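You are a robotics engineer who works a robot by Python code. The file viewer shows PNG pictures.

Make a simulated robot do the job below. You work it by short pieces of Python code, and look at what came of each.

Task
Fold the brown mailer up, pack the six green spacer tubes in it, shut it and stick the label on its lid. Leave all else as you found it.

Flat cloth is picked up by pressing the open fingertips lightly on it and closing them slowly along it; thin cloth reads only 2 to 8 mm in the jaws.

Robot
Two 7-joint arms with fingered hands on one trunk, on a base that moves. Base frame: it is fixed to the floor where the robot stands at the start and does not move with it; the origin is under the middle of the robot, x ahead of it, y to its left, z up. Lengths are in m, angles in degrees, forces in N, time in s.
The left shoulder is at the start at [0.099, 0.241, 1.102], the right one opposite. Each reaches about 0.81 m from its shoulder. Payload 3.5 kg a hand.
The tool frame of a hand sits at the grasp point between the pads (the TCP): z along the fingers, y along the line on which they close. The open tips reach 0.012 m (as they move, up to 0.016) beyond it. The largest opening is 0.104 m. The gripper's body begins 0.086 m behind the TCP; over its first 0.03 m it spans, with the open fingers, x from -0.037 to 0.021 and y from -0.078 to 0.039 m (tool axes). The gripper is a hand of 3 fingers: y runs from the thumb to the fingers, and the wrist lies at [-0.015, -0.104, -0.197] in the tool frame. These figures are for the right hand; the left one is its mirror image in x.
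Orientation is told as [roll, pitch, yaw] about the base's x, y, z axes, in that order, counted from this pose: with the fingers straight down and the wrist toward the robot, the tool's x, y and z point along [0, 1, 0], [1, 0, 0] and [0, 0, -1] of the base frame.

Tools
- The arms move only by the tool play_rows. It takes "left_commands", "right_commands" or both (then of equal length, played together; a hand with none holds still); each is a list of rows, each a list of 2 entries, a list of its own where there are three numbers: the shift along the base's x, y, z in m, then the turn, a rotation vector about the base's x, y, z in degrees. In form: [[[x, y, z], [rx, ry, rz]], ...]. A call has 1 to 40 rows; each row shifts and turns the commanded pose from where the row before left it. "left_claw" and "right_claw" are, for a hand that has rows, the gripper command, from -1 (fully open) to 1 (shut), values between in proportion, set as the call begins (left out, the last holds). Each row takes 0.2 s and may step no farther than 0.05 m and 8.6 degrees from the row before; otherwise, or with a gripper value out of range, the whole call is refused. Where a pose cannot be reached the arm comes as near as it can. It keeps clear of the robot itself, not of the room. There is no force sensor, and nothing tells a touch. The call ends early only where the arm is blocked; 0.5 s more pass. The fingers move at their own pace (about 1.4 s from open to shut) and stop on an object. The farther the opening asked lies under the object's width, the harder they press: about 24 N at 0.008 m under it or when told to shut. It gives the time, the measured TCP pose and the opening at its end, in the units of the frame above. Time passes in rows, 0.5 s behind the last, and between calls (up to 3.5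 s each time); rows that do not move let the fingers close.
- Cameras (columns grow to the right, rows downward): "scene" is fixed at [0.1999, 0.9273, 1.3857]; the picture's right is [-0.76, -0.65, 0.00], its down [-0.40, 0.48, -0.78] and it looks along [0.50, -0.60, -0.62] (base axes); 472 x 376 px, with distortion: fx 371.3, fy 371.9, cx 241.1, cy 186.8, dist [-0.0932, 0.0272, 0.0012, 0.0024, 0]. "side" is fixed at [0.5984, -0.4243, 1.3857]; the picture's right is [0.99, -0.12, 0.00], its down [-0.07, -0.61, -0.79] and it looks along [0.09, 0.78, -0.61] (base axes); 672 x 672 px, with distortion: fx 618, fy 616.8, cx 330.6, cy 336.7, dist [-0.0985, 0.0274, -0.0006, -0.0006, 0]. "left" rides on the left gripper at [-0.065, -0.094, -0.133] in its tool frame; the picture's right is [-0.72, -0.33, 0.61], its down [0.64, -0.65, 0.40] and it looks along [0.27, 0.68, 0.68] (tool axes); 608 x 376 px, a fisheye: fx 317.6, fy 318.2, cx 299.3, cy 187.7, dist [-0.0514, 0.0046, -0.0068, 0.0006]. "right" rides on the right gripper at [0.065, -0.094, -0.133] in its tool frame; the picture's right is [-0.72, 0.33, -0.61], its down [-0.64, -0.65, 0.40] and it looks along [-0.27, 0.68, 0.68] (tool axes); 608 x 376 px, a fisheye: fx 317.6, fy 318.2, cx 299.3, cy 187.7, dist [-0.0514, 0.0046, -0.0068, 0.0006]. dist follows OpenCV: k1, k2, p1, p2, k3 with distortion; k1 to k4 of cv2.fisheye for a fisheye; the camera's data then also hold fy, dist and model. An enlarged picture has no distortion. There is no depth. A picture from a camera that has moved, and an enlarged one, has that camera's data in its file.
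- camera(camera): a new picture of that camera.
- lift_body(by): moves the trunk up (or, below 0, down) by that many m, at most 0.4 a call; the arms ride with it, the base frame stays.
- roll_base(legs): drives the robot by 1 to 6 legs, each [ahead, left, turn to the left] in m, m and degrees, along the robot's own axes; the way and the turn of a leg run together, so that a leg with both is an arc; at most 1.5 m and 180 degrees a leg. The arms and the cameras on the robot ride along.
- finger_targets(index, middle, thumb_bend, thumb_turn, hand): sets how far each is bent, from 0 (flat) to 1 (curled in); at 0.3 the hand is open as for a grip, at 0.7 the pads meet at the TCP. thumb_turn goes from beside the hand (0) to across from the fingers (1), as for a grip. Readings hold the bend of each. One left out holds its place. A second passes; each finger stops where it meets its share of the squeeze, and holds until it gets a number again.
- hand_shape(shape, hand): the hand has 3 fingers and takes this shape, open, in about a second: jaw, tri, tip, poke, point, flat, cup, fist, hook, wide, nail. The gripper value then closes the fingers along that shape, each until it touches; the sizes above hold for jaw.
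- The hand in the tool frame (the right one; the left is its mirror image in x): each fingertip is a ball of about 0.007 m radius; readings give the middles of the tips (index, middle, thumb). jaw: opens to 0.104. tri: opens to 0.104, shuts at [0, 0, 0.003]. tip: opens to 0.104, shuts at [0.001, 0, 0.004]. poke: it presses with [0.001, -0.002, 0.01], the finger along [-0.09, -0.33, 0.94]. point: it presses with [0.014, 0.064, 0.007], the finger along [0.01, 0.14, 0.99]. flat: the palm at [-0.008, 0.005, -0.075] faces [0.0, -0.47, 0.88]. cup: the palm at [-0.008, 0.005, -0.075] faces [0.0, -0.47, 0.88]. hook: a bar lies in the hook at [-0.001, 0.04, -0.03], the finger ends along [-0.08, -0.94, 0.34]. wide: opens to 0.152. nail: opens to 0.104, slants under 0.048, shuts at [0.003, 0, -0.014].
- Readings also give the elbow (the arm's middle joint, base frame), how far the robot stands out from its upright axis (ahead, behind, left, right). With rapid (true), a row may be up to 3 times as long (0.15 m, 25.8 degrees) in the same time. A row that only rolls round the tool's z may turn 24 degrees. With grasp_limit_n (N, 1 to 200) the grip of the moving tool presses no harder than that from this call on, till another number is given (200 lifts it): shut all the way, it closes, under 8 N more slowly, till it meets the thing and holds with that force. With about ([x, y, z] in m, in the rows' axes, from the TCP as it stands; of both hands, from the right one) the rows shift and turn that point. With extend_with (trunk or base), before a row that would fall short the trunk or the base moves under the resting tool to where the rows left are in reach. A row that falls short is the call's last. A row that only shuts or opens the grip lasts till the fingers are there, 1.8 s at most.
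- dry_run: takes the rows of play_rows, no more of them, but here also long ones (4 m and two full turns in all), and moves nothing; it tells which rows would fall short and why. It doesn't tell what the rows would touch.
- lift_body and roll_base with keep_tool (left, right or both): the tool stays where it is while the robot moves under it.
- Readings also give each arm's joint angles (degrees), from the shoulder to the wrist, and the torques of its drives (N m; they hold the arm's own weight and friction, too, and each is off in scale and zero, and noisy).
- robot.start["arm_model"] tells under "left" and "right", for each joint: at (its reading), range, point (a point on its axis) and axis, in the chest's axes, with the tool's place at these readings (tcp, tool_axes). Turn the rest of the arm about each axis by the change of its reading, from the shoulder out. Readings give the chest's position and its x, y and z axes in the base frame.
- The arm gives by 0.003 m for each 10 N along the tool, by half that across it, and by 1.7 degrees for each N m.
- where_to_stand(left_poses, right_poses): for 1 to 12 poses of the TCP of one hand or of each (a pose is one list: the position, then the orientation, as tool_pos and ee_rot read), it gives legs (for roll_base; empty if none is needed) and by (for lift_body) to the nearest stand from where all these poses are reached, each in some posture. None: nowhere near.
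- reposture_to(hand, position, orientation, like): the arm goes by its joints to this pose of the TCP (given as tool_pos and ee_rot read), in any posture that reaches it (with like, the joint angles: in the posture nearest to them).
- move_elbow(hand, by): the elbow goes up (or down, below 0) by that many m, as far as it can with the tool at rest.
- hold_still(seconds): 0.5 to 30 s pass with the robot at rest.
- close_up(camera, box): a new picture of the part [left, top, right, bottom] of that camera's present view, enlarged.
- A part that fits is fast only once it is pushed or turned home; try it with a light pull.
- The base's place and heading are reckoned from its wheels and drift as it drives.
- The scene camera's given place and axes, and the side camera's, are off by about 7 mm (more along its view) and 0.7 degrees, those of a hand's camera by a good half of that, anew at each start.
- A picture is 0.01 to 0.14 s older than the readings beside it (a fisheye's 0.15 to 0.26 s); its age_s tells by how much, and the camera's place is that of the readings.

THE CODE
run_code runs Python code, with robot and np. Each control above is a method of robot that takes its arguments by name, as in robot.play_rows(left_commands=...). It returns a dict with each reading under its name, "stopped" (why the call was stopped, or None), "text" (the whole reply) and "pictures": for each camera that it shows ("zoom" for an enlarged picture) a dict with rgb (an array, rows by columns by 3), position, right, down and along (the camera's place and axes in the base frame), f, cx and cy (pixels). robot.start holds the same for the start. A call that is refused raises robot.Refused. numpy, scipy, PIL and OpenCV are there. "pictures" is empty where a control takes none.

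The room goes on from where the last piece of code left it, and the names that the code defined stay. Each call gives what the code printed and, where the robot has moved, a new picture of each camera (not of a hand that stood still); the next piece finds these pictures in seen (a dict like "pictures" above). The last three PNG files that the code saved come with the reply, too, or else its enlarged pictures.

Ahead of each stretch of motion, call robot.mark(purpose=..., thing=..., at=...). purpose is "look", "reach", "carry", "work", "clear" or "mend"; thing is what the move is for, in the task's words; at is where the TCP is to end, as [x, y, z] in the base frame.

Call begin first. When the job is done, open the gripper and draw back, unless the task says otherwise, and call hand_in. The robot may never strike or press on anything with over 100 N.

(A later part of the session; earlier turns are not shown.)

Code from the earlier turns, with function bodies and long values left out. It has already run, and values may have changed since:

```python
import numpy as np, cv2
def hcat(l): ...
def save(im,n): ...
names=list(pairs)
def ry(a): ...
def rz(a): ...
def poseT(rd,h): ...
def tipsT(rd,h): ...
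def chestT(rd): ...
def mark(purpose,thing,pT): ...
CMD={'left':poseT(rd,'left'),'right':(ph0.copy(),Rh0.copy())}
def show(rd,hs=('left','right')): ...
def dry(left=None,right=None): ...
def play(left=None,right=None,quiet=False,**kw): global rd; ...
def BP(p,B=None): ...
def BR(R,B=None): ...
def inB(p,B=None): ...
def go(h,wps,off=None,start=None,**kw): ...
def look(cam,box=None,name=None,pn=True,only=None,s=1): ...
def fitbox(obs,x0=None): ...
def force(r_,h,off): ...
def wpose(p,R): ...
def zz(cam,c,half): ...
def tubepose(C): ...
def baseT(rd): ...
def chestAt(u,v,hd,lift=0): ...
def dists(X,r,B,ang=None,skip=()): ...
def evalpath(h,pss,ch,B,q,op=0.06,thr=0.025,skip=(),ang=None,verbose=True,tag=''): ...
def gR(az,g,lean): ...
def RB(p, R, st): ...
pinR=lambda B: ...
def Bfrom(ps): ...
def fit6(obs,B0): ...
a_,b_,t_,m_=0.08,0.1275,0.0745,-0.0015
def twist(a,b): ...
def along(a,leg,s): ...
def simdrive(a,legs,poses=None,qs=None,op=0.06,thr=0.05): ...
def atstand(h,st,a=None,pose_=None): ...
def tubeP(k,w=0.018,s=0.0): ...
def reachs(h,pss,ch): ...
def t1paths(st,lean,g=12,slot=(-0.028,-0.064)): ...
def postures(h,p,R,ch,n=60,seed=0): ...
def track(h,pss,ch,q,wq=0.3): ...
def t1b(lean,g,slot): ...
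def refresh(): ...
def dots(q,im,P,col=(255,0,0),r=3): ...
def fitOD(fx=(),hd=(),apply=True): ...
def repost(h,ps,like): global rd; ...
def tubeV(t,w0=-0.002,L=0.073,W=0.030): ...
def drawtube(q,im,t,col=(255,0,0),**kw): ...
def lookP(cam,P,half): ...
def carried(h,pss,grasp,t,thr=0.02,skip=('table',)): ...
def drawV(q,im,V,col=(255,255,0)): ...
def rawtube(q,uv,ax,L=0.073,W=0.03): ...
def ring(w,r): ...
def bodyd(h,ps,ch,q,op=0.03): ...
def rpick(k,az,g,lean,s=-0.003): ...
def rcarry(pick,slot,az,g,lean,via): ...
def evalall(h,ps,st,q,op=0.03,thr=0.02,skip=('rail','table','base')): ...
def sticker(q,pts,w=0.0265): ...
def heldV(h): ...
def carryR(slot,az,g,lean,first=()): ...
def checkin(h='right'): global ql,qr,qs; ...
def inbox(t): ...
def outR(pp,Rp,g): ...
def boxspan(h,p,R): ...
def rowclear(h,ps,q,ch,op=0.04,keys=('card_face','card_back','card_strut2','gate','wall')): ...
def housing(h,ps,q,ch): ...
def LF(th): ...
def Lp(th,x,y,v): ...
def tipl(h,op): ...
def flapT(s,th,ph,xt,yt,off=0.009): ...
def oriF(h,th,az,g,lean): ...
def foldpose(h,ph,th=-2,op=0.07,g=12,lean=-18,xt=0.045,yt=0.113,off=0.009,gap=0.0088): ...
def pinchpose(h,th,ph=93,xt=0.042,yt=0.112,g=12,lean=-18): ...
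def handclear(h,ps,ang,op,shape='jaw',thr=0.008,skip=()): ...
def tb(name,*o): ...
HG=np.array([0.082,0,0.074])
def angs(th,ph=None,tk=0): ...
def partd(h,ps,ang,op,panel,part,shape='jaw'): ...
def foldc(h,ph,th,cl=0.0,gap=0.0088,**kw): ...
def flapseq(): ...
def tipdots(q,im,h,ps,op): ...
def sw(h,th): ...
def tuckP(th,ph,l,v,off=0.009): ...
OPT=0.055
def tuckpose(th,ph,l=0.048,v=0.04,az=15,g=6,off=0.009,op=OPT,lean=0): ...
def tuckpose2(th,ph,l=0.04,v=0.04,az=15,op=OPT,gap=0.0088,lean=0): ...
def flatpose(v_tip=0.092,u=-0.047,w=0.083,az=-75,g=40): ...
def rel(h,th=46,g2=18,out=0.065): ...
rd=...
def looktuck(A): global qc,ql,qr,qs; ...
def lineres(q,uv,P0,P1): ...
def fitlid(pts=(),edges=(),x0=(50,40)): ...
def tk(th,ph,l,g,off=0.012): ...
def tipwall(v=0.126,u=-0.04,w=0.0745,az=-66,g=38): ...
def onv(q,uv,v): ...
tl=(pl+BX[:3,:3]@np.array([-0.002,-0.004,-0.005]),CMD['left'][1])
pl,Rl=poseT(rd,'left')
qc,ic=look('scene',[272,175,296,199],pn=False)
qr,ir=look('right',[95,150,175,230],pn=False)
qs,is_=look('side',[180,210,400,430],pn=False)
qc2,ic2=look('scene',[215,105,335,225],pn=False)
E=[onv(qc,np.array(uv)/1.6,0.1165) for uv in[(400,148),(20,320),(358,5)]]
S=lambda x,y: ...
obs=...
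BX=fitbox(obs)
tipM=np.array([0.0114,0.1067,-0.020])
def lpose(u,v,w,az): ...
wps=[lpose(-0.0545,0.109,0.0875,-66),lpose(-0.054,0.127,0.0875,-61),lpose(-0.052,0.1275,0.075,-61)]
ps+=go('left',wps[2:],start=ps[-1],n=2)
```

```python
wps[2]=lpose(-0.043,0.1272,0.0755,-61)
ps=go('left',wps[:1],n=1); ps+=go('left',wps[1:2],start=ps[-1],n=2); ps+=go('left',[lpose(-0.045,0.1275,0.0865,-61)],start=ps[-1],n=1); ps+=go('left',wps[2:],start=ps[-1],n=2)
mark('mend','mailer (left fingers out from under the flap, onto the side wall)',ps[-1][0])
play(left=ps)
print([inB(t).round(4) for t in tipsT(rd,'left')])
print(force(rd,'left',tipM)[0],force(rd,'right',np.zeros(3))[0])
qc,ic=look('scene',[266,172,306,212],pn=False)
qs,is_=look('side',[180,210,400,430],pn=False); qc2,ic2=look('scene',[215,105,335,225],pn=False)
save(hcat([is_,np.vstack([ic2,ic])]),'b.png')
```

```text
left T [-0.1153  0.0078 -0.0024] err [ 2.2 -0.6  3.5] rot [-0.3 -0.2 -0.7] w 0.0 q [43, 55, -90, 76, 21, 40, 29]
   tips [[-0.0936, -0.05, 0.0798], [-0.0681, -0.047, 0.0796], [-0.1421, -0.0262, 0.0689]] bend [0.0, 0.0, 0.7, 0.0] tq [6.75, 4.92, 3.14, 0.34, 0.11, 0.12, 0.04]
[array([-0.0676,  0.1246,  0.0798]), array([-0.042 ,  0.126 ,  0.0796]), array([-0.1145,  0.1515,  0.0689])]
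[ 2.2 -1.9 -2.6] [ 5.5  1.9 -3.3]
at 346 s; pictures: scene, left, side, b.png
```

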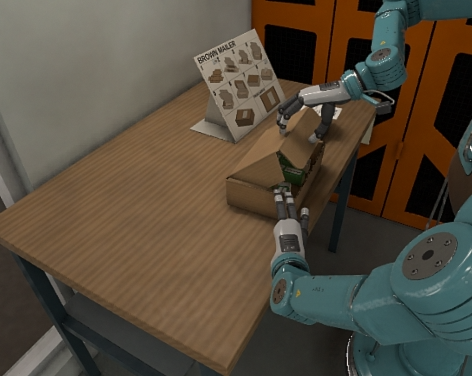

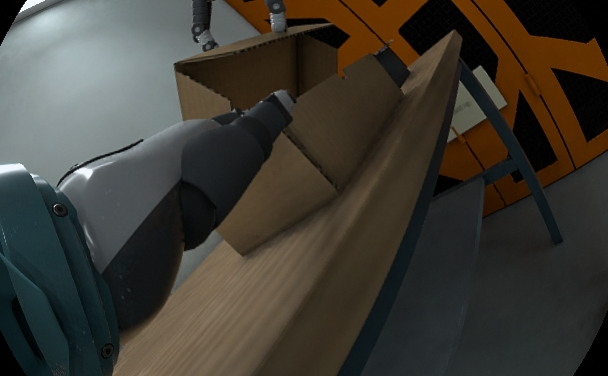

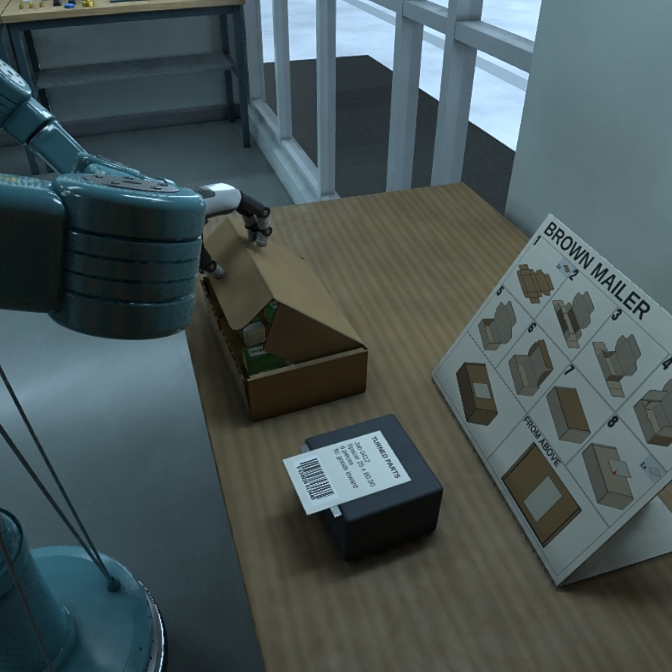

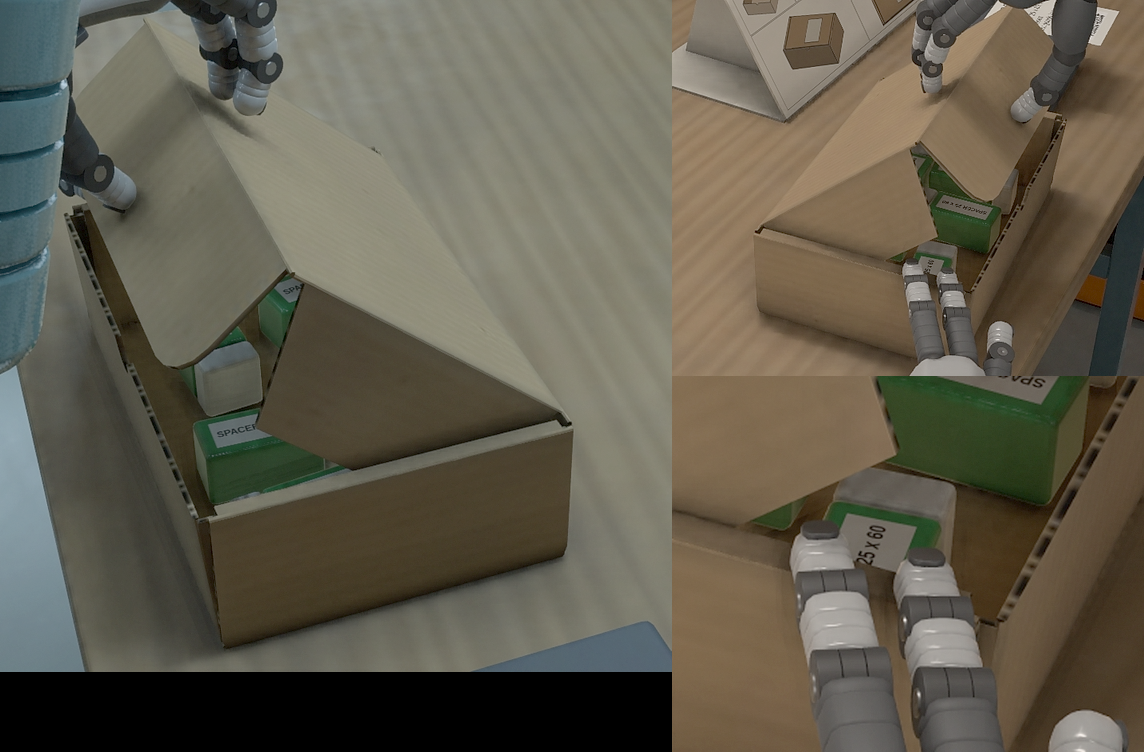

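```python
wp=[tuckpose2(th,ph,l,0.008,az=22,gap=0.007)[:2] for th,ph,l in[(50,95,0.047),(52,104,0.046),(55,112,0.044)]]
ps=go('right',wp,n=6)
tl=(CMD['left'][0]+np.array([0.001,-0.0005,-0.0035]),CMD['left'][1])
pl_=go('left',[tl],n=1)*6
mark('work','lid and tuck of the mailer',ps[-1][0])
play(left=pl_,right=ps)
print([inB(t).round(4) for t in tipsT(rd,'left')],[inB(t).round(4) for t in tipsT(rd,'right')])
print(force(rd,'left',tipM)[0],force(rd,'right',np.zeros(3))[0])
qc,ic=look('scene',[266,172,306,212],pn=False)
qs,is_=look('side',[180,210,400,430],pn=False); qc2,ic2=look('scene',[215,105,335,225],pn=False)
save(hcat([is_,np.vstack([ic2,ic])]),'b.png')
```

```text
left T [-0.1151  0.0083 -0.0038] err [1.4 0.3 5.6] rot [-1.1 -0.6 -0.7] w 0.0 q [43, 54, -90, 75, 21, 41, 29]
   tips [[-0.0941, -0.0484, 0.0793], [-0.0686, -0.0448, 0.079], [-0.1424, -0.0247, 0.0678]] bend [0.0, 0.0, 0.7, 0.0] tq [4.65, 5.57, 1.11, 0.04, -0.41, -1.06, -0.1]
right T [-0.0537 -0.1543  0.1385] err [-0.1 -2.   2.6] rot [ 0.3 -0.   0.2] w 0.055 q [81, 16, -108, 107, 11, -66, 94]
   tips [[-0.0253, -0.134, 0.1469], [-0.0191, -0.1496, 0.1463], [-0.0836, -0.1678, 0.1239]] bend [0.49, 0.49, 0.49, 1.0] tq [10.0, 0.88, 4.64, -0.56, -0.95, -0.26, -0.06]
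[array([-0.068 ,  0.1262,  0.0793]), array([-0.0424,  0.1282,  0.079 ]), array([-0.1147,  0.153 ,  0.0678])] [array([-0.0048,  0.0364,  0.1469]), array([0.0004, 0.0205, 0.1463]), array([-0.0651,  0.0064,  0.1239])]
[ 1.7 -2.4 -7.5] [ 7.2  2.1 -5.3]
at 348 s; pictures: scene, right, side, b.png
```

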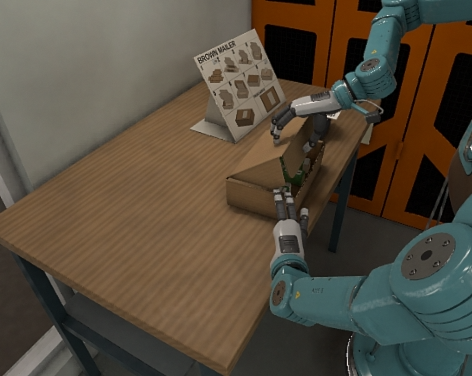

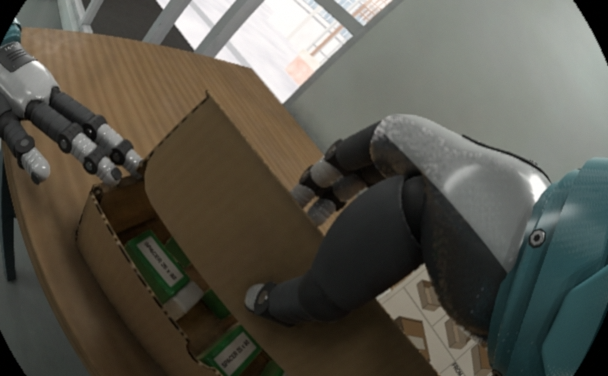

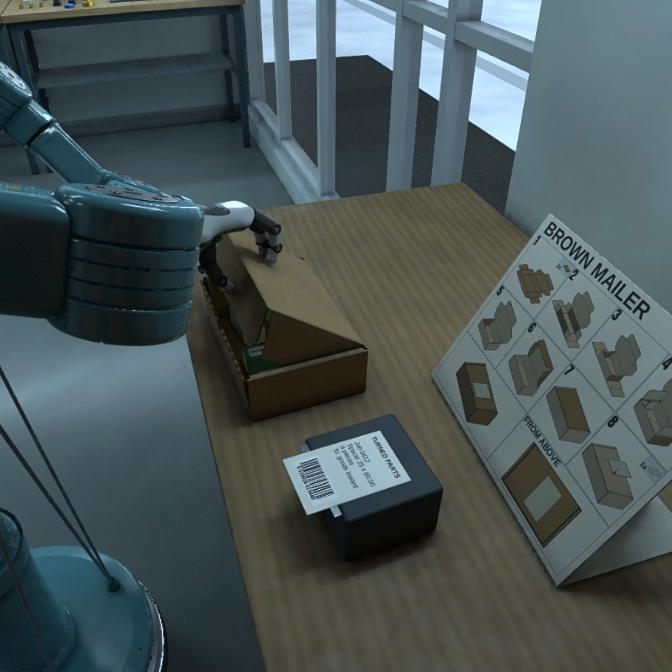

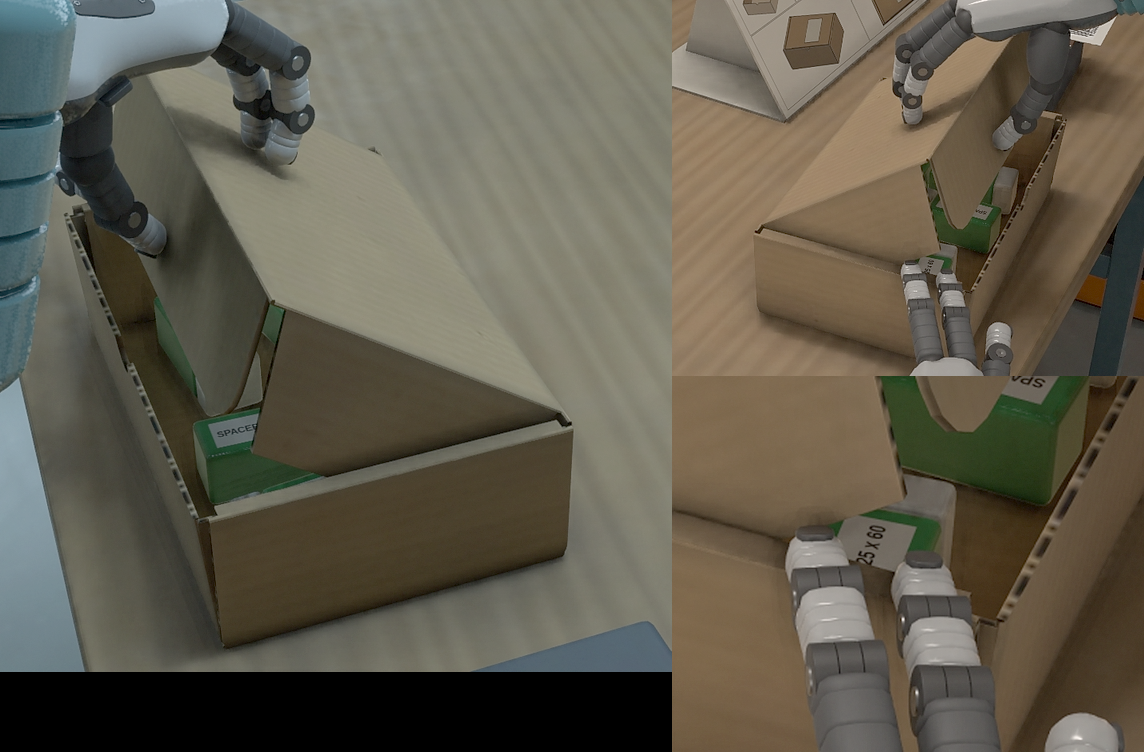

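```python
wp=[tuckpose2(th,ph,l,0.008,az=22,gap=0.007)[:2] for th,ph,l in[(60,112,0.042),(66,110,0.040),(71,106,0.038)]]
ps=go('right',wp,n=6)
print(dry(right=ps)['text'][:80])
mark('work','lid and tuck of the mailer',ps[-1][0])
play(right=ps)
print([inB(t).round(4) for t in tipsT(rd,'left')],[inB(t).round(4) for t in tipsT(rd,'right')])
print(force(rd,'left',tipM)[0],force(rd,'right',np.zeros(3))[0])
qc,ic=look('scene',[266,172,306,212],pn=False)
qs,is_=look('side',[180,210,400,430],pn=False); qc2,ic2=look('scene',[215,105,335,225],pn=False)
save(hcat([is_,np.vstack([ic2,ic])]),'b.png')
```

```text
DRY: every row is in reach
right fingertips at the last pose, as now bent (base frame): [[0.579, 0.328, 0.92], [0.589, 0.314, 0.919], [0.531, 0.285, 0.889]]
every row is in reach
right fingertips at the last pose, as now bent (base frame
right T [-0.0687 -0.1546  0.108 ] err [-1.4 -0.6  3.3] rot [ 0.3 -0.1  0.2] w 0.0562 q [73, 17, -110, 106, -7, -68, 100]
   tips [[-0.0407, -0.1339, 0.1212], [-0.0343, -0.1497, 0.1203], [-0.0965, -0.1678, 0.0891]] bend [0.48, 0.49, 0.48, 1.0] tq [8.92, 0.78, 4.28, 0.83, -0.59, -0.3, -0.09]
[array([-0.068 ,  0.1256,  0.0782]), array([-0.0434,  0.1281,  0.0795]), array([-0.1151,  0.1524,  0.0688])] [array([-0.0201,  0.0375,  0.1212]), array([-0.0148,  0.0213,  0.1203]), array([-0.078 ,  0.0073,  0.0891])]
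[ 1.4 -2.2 -9.2] [ 3.4  0.1 -3.3]
at 350 s; pictures: scene, right, side, b.png
```

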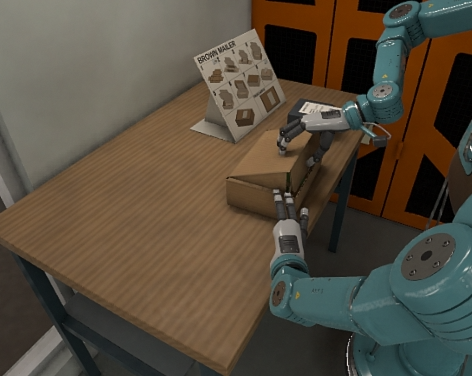

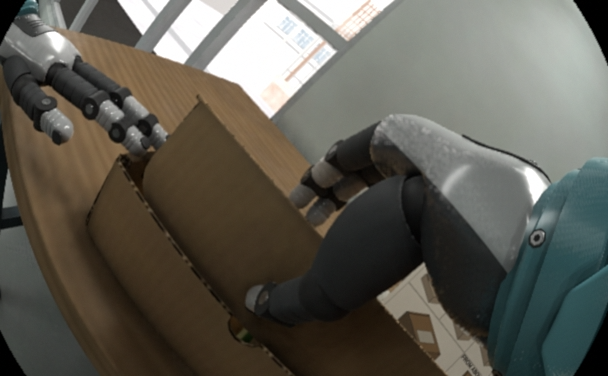

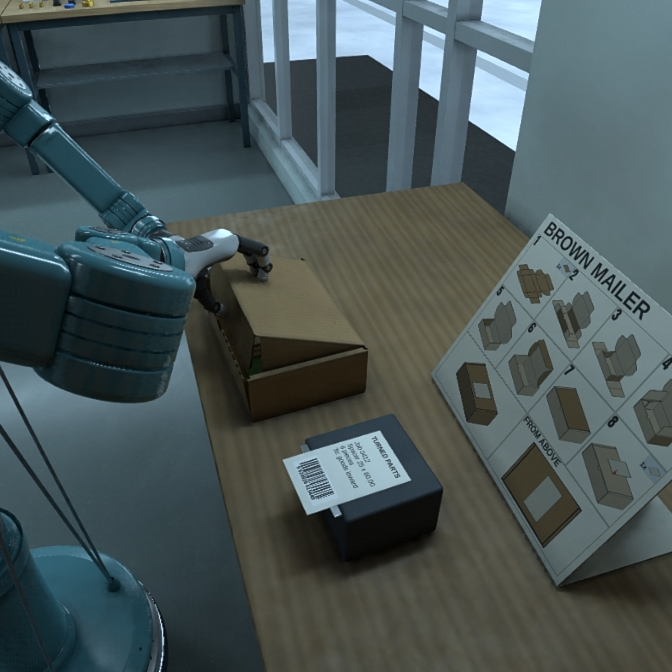

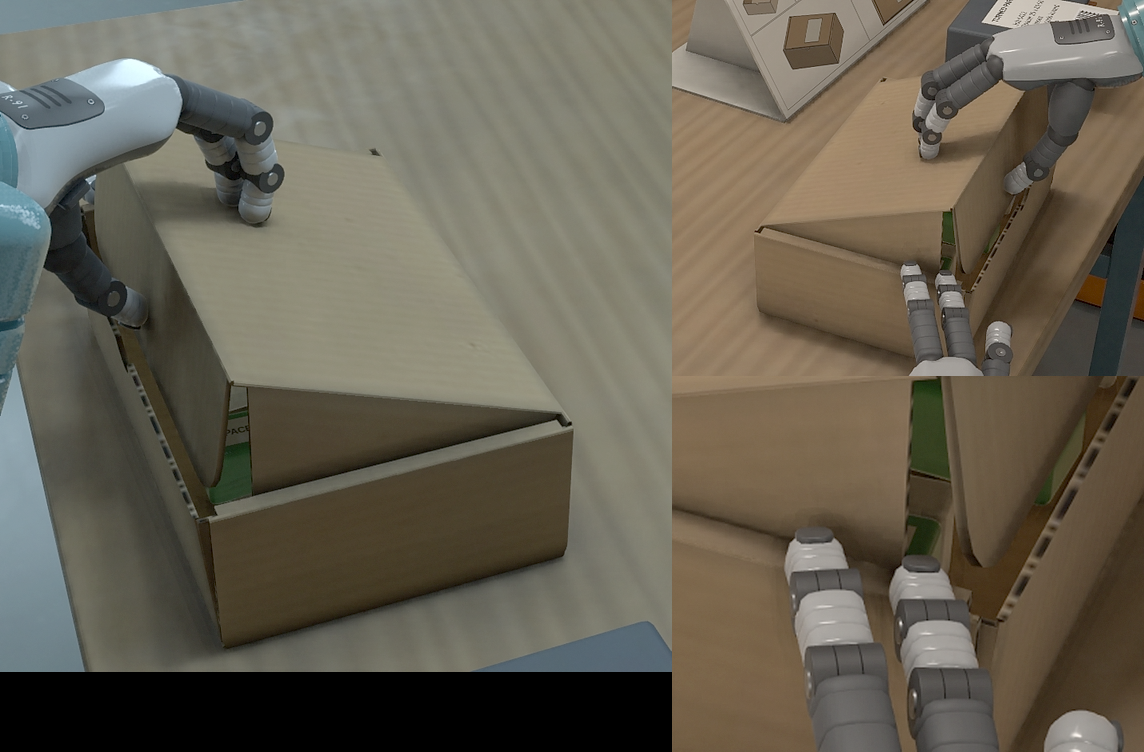

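```python
p0,R0=CMD['right']; I,M,Tt=tipl('right',OPT); mid=(I+M)/2
c0=inB(p0+R0@mid); print(c0)
r_=c0-HG; r_[1]=0
def presspose(dth,dg):
    c=HG+ry(-dth)@r_+[0,c0[1],0]; R=BR(rz(22)@ry(dg)@rz(-22)@BX[:3,:3].T@R0); return BP(c)-R@mid,R
for d in(7,14,21.5):
    p,R=presspose(d,d*0.25); print(inB(p+R@mid).round(4),inB(p+R@[0,-0.06,0.002]).round(4),np.degrees(np.arcsin(R[2,1])).round(1))
wp=[presspose(d,d*0.25) for d in(7,14,22)]
ps=go('right',wp,n=7); dry(right=ps);
print(bodyd('right',ps,chestT(rd),rd['right_joint angles']))
```

```text
[-0.0168  0.0291  0.1165]
[-0.0212  0.0291  0.1042] [-0.1024 -0.0011  0.0663] 24.8
[-0.0241  0.0291  0.0913] [-0.1064 -0.0015  0.0562] 23.1
[-0.0255  0.0291  0.0774] [-0.1088 -0.0019  0.0451] 21.2
DRY: every row is in reach
right fingertips at the last pose, as now bent (base frame): [[0.572, 0.326, 0.88], [0.581, 0.312, 0.879], [0.521, 0.28, 0.855]]
Traceback (most recent call last):
  File "code244", line 10, in <module>
    print(bodyd('right',ps,chestT(rd),rd['right_joint angles']))
          ~~~~~^^^^^^^^^^^^^^^^^^^^^^^^^^^^^^^^^^^^^^^^^^^^^^^^
  File "code165", line 3, in bodyd
    q,e,pts=ik(h,ps[0],ps[1],q,ch,wq=0.3)
            ~~^^^^^^^^^^^^^^^^^^^^^^^^^^^
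  File "code14", line 9, in ik
    cp,cR=ch; p=cR.T@(p-cp); R=cR.T@R; q=np.array(q0,float); lo,hi=np.array(AM[h]['range']).T
                      ~^~~
ValueError: setting an array element with a sequence. The requested array has an inhomogeneous shape after 2 dimensions. The detected shape was (2, 3) + inhomogeneous part.
at 350 s; pictures: scene, side
```

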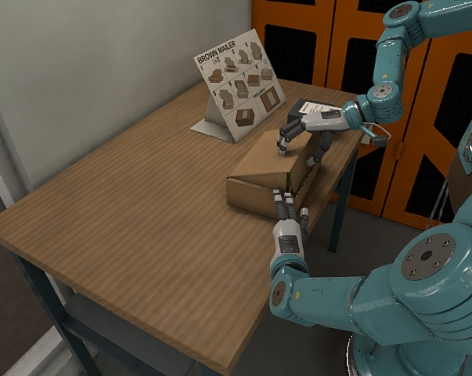

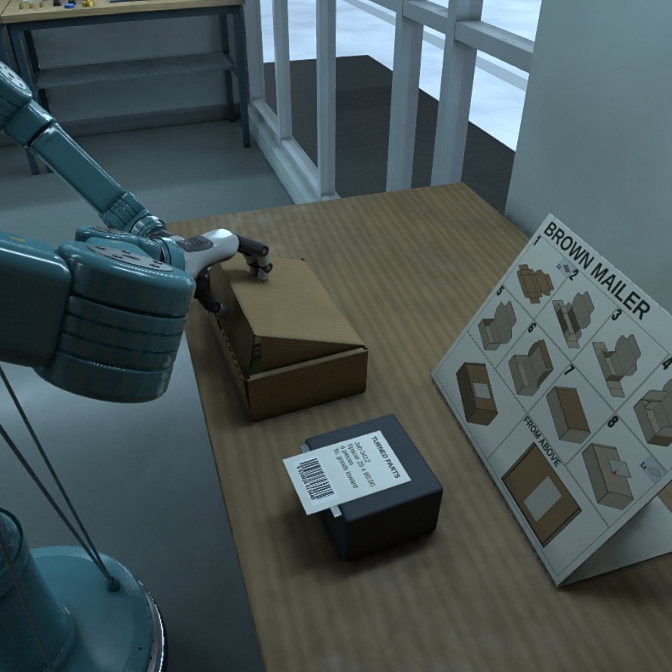

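```python
wp=[presspose(d,d*0.25) for d in(7,14,23.5)]
ps=go('right',wp,n=7)
mark('work','lid of the mailer',ps[-1][0])
rd=robot.finger_targets(thumb_bend=0.3,hand='right')
print([inB(t).round(4) for t in tipsT(rd,'right')])
play(right=ps)
print([inB(t).round(4) for t in tipsT(rd,'left')],[inB(t).round(4) for t in tipsT(rd,'right')])
print(force(rd,'left',tipM)[0],force(rd,'right',mid)[0])
qc,ic=look('scene',[266,172,306,212],pn=False)
qs,is_=look('side',[180,210,400,430],pn=False); qc2,ic2=look('scene',[215,105,335,225],pn=False)
save(hcat([is_,np.vstack([ic2,ic])]),'b.png')
```

```text
[array([-0.036 ,  0.0447,  0.1306]), array([-0.0233,  0.032 ,  0.1323]), array([-0.0629, -0.0216,  0.0609])]
right T [-0.0753 -0.1559  0.0691] err [ 1.7 -0.9  3.9] rot [  8.5 -25.6  25.4] w 0.0801 q [71, 15, -111, 101, -4, -66, 99]
   tips [[-0.0648, -0.128, 0.0915], [-0.0512, -0.1386, 0.0942], [-0.0927, -0.193, 0.027]] bend [0.48, 0.47, 0.33, 1.0] tq [7.72, -1.12, 3.11, 1.34, 0.42, 0.01, -0.05]
[array([-0.0597,  0.1819,  0.0937]), array([-0.0376,  0.1927,  0.0945]), array([-0.1107,  0.1798,  0.0767])] [array([-0.0438,  0.0449,  0.0915]), array([-0.031 ,  0.0335,  0.0942]), array([-0.0758, -0.0182,  0.027 ])]
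[ 1.8 -3.4 -9. ] [ 1.3  0.4 -6. ]
at 353 s; pictures: scene, right, side, b.png
```

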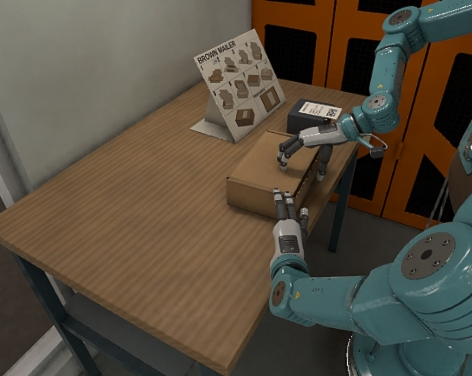

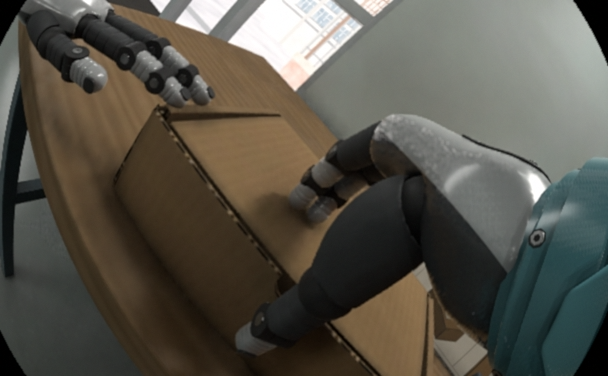

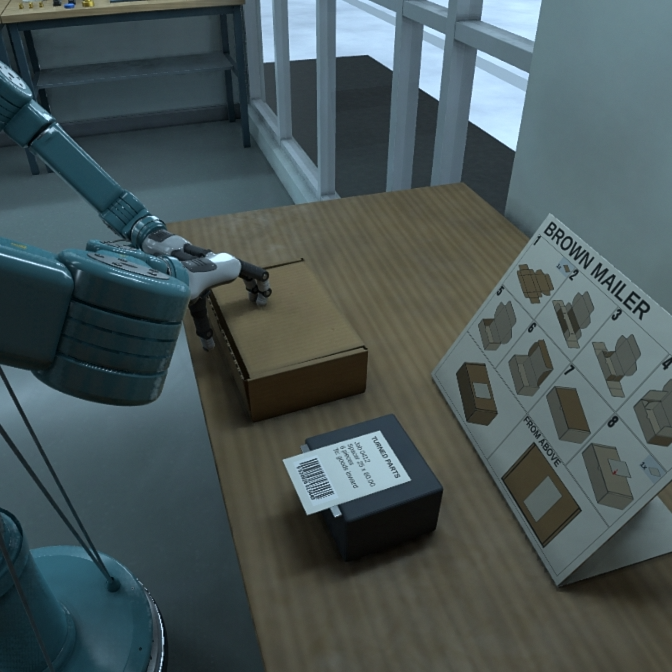

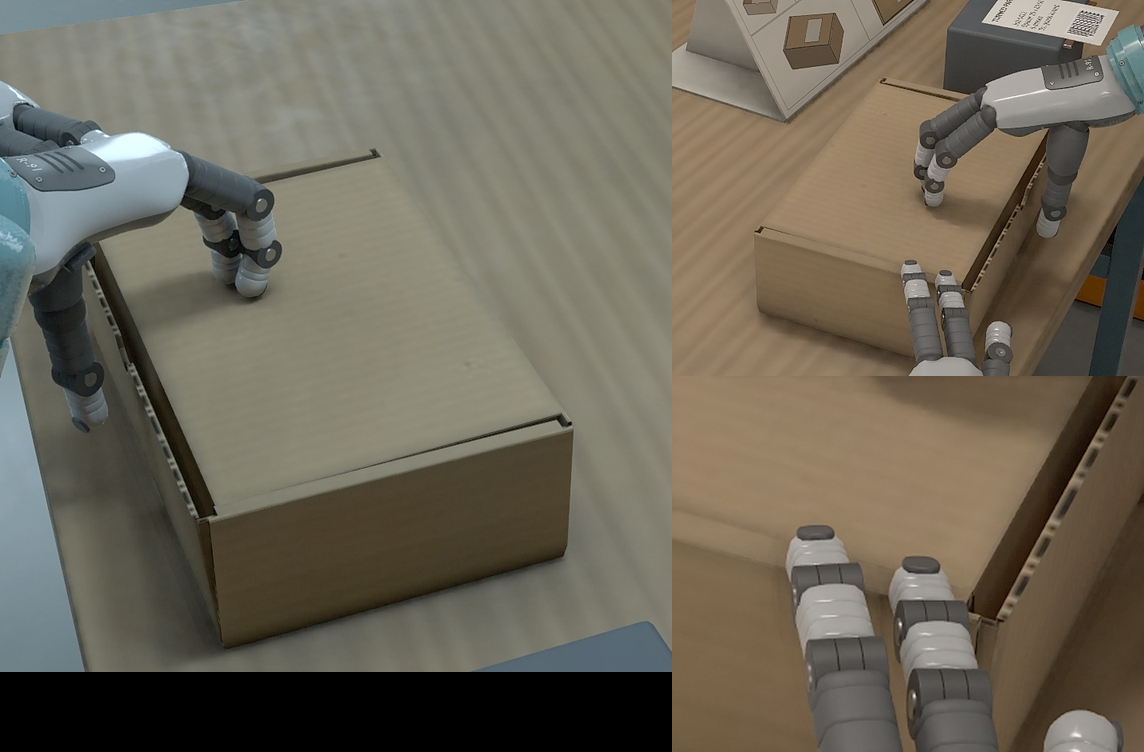

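```python
R0=np.array([[0,1,0],[1,0,0],[0,0,-1.]])
show(rd)
print([inB(t).round(4) for t in tipsT(rd,'left')],[inB(t).round(4) for t in tipsT(rd,'right')])
import types
used=set()
for k,f in list(globals().items()):
    if isinstance(f,types.FunctionType) and f.__globals__ is globals():
        def names(c):
            s=set(c.co_names)
            for cc in c.co_consts:
                if isinstance(cc,types.CodeType): s|=names(cc)
            return s
        used|={n for n in names(f.__code__) if n in globals() and not callable(globals()[n]) and not isinstance(globals()[n],types.ModuleType)}
print(sorted(used))
qs,is_=look('side',[225,345,305,425],pn=False); ql,il=look('left',[230,40,430,240],pn=False)
save(hcat([is_,il]),'b.png')
```

```text
left T [-0.1152  0.0075 -0.0027] err [ 1.3 -0.5  6.7] rot [-1.5 -0.7 -0.6] w 0.0 q [42, 54, -90, 74, 21, 42, 29]
   tips [[-0.0943, -0.0473, 0.0781], [-0.0698, -0.0456, 0.0807], [-0.1424, -0.0251, 0.0691]] bend [0.0, 0.0, 0.7, 0.0] tq [4.91, 4.8, 0.21, -0.5, -0.66, -1.33, -0.09]
right T [-0.0753 -0.1559  0.0691] err [ 1.7 -0.9  3.9] rot [ 0.3 -0.5 -0.2] w 0.0801 q [71, 15, -111, 101, -4, -66, 99]
   tips [[-0.0462, -0.1349, 0.0789], [-0.038, -0.1503, 0.0786], [-0.1223, -0.1828, 0.0462]] bend [0.48, 0.47, 0.33, 1.0] tq [7.72, -1.12, 3.11, 1.34, 0.42, 0.01, -0.05]
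[array([-0.0681,  0.1274,  0.0781]), array([-0.0436,  0.1275,  0.0807]), array([-0.1148,  0.1525,  0.0691])] [array([-0.0257,  0.0369,  0.0789]), array([-0.0185,  0.021 ,  0.0786]), array([-0.1047, -0.0061,  0.0462])]
['AM', 'ANG', 'BX', 'Bs', 'C0', 'CAMS', 'CARD', 'CHL', 'CMD', 'CP', 'DV', 'FD', 'FK', 'GD', 'GP', 'GR', 'HG', 'IT', 'JT', 'MT', 'OB', 'OBST', 'OD', 'PB', 'PLEAN', 'R0', 'RL', 'RT', 'Rp2', 'T', 'TH0', 'TS', 'TT', 'TUBE', 'c0', 'ez', 'g1', 'g2', 'g3', 'h0', 'md_', 'mid', 'pB', 'pL', 'piv', 'qc', 'ql', 'qr', 'qs', 'r_', 'rd', 'rd1', 'rng', 'robot', 'seen_', 'st0', 'th_', 'tipM', 'u0', 'v0', 'x']
at 353 s; pictures: b.png
```

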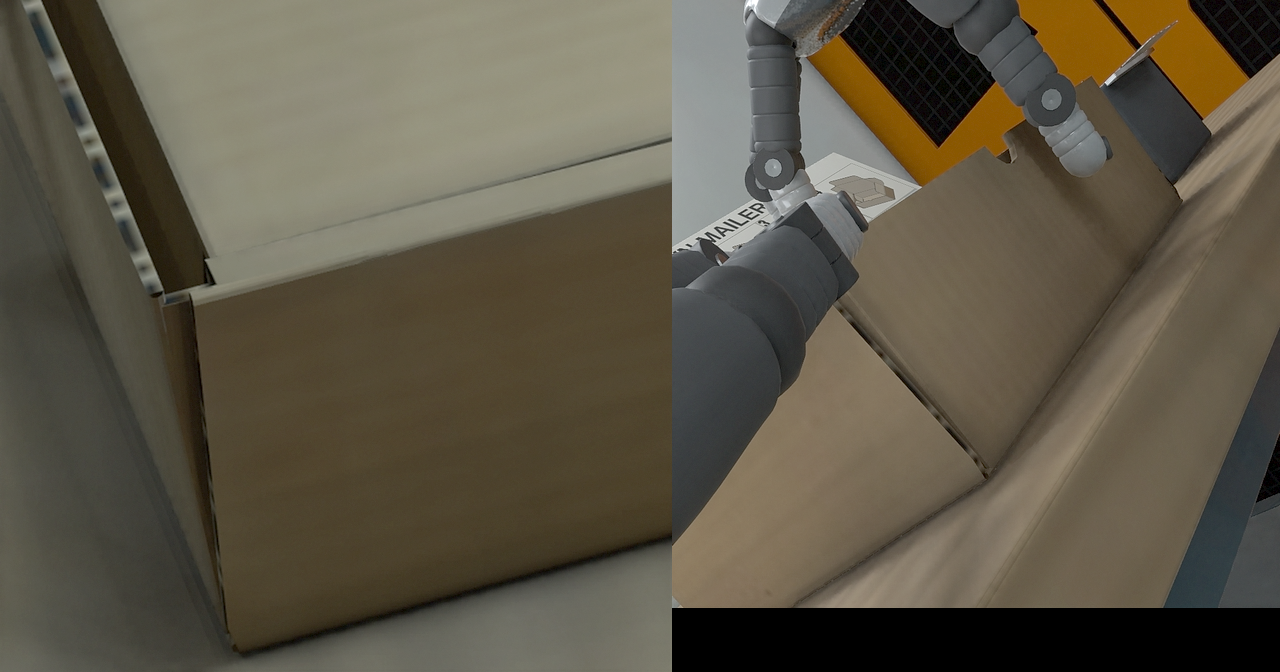

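```python
for k,f in list(globals().items()):
    if isinstance(f,types.FunctionType) and f.__globals__ is globals():
        n=names(f.__code__)&{'c0','x','r_','mid'}
        if n: print(k,n)
mark('work','front wall of the mailer',CMD['right'][0])
rd=robot.finger_targets(thumb_bend=0.5,hand='right')
print([inB(t).round(4) for t in tipsT(rd,'right')],rd['right_bend'],force(rd,'right',mid)[0])
qs,is_=look('side',[225,345,305,425],pn=False); qc2,ic2=look('scene',[215,105,335,225],pn=False)
save(hcat([is_,ic2]),'b.png')
```

```text
ik {'r_'}
resod {'r_'}
sample {'r_'}
fitbox {'x'}
chain {'r_'}
fitmany {'x', 'r_'}
presspose {'mid', 'c0', 'r_'}
evalpath {'r_'}
fit6 {'x'}
fitOD {'x'}
bodyd {'r_'}
fitlid {'x'}
[array([-0.0259,  0.0364,  0.079 ]), array([-0.0179,  0.0212,  0.0796]), array([-0.0901,  0.004 ,  0.0523])] [0.48, 0.46, 0.45, 0.99] [ 2.4  1.1 -4.1]
at 354 s; pictures: scene, right, side, b.png
```

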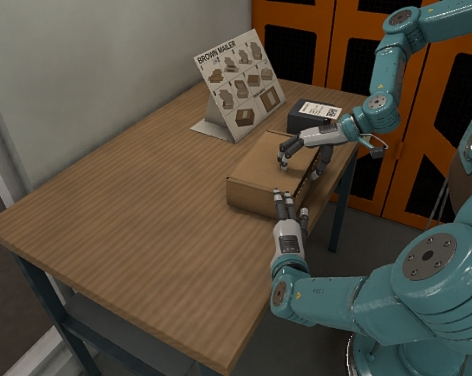

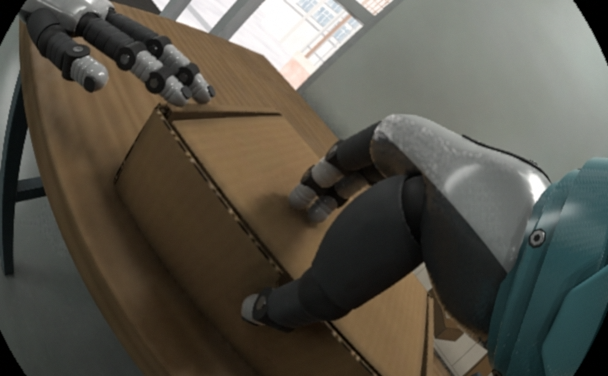

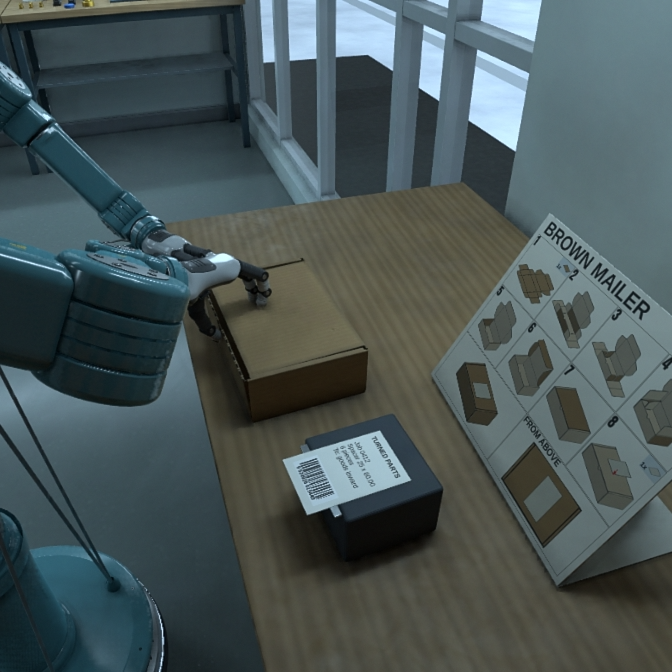

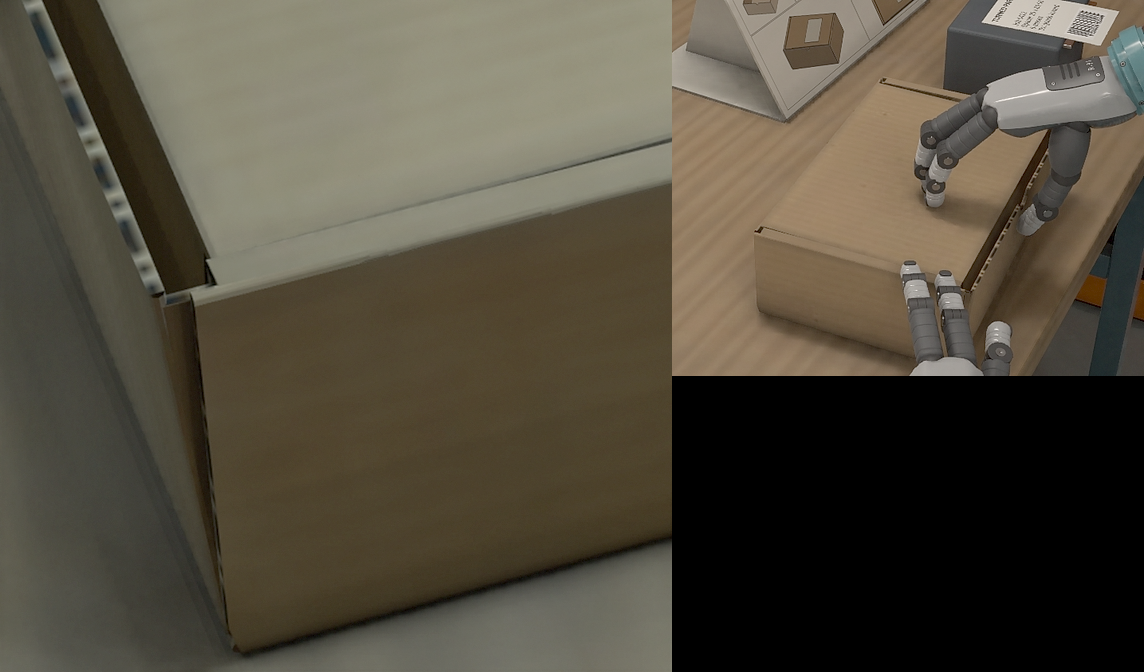

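```python
tg=(CMD['right'][0]+BX[:3,:3]@np.array([0.009,0,0.002]),CMD['right'][1])
mark('work','front wall of the mailer',tg[0])
play(right=go('right',[tg],n=3))
print([inB(t).round(4) for t in tipsT(rd,'right')],rd['right_bend'],force(rd,'right',mid)[0],force(rd,'left',tipM)[0])
qs,is_=look('side',[225,345,305,425],pn=False); qc2,ic2=look('scene',[215,105,335,225],pn=False)
save(hcat([is_,ic2]),'b.png')
```

```text
right T [-0.068  -0.1559  0.0692] err [ 0.  -1.5  2. ] rot [ 0.2 -0.1 -0.2] w 0.0603 q [72, 14, -112, 100, -2, -64, 100]
   tips [[-0.0387, -0.1349, 0.0788], [-0.0328, -0.1519, 0.0777], [-0.0996, -0.1711, 0.0521]] bend [0.48, 0.49, 0.42, 0.99] tq [8.94, 0.13, 4.12, 0.48, -0.48, -0.13, -0.07]
[array([-0.0183,  0.0364,  0.0788]), array([-0.0134,  0.0191,  0.0777]), array([-0.0813,  0.0041,  0.0521])] [0.48, 0.49, 0.42, 0.99] [ 4.9  1.6 -4.8] [ 1.4 -4.3 -6.3]
at 355 s; pictures: scene, right, left, side, b.png
```

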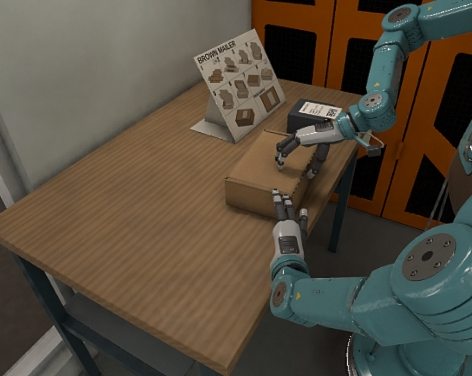

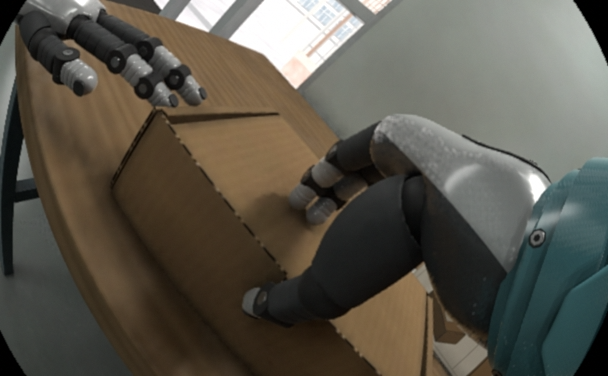

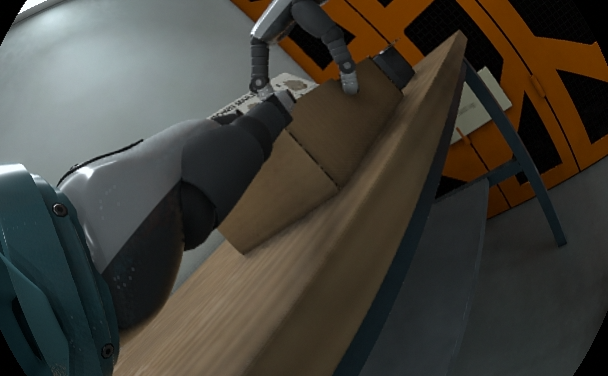

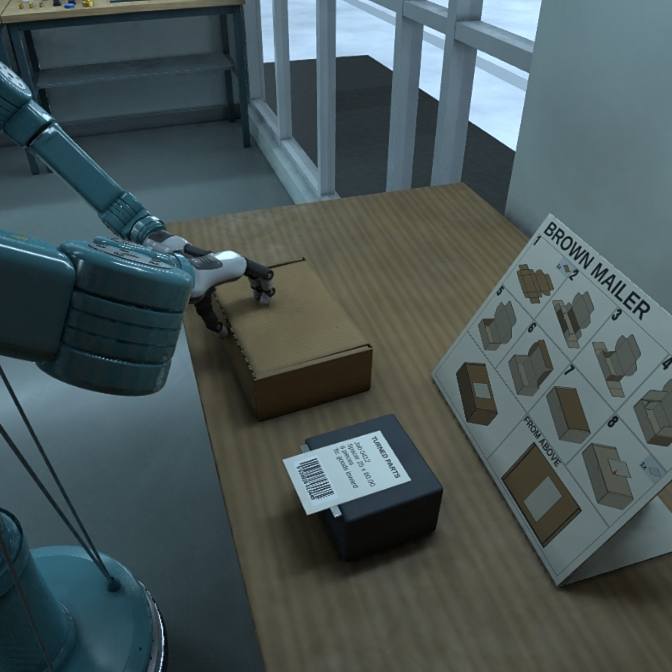

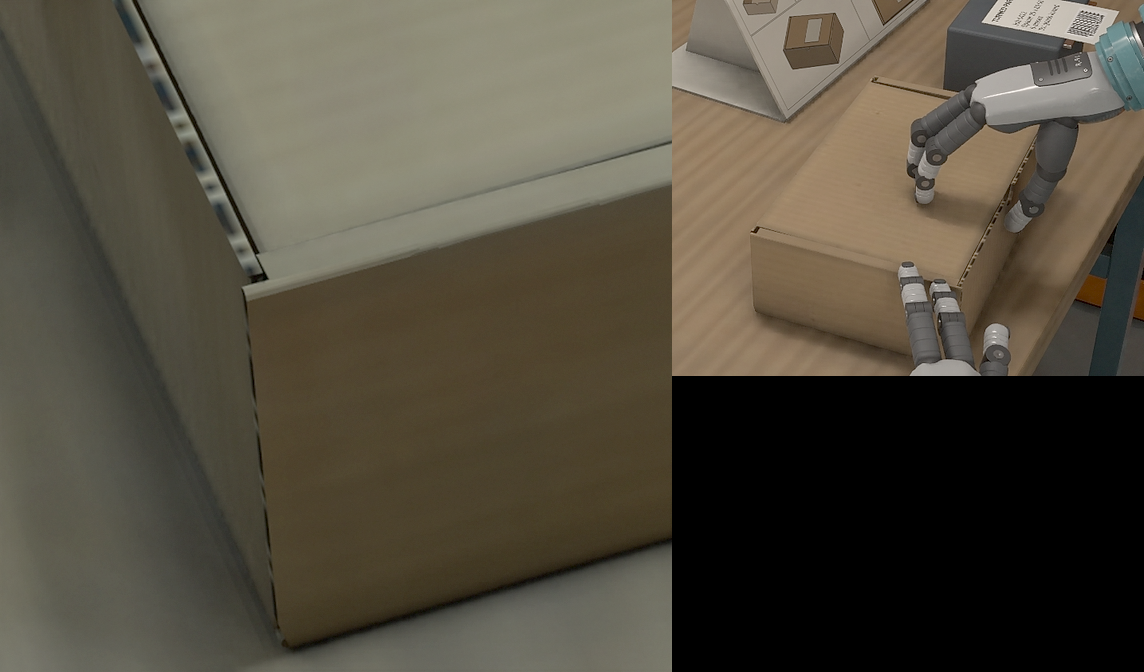

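```python
qa,ia=look('side',[270,405,450,585],pn=False); qb,ib=look('side',[490,420,672,602],pn=False)
save(hcat([ia,ib]),'a.png')
qc,ic=look('scene',[283,93,347,144],pn=False); ql,il=look('left',[360,30,440,100],pn=False)
save(hcat([cv2.resize(ic,None,fx=1.6,fy=1.6,interpolation=cv2.INTER_CUBIC),il]),'b.png')
qs,is_=look('side',[180,230,400,450],pn=False)
save(hcat([is_,cv2.resize(ic2,None,fx=1.5,fy=1.5,interpolation=cv2.INTER_CUBIC)]),'c.png')
```

```text
at 355 s; pictures: a.png, b.png, c.png
```

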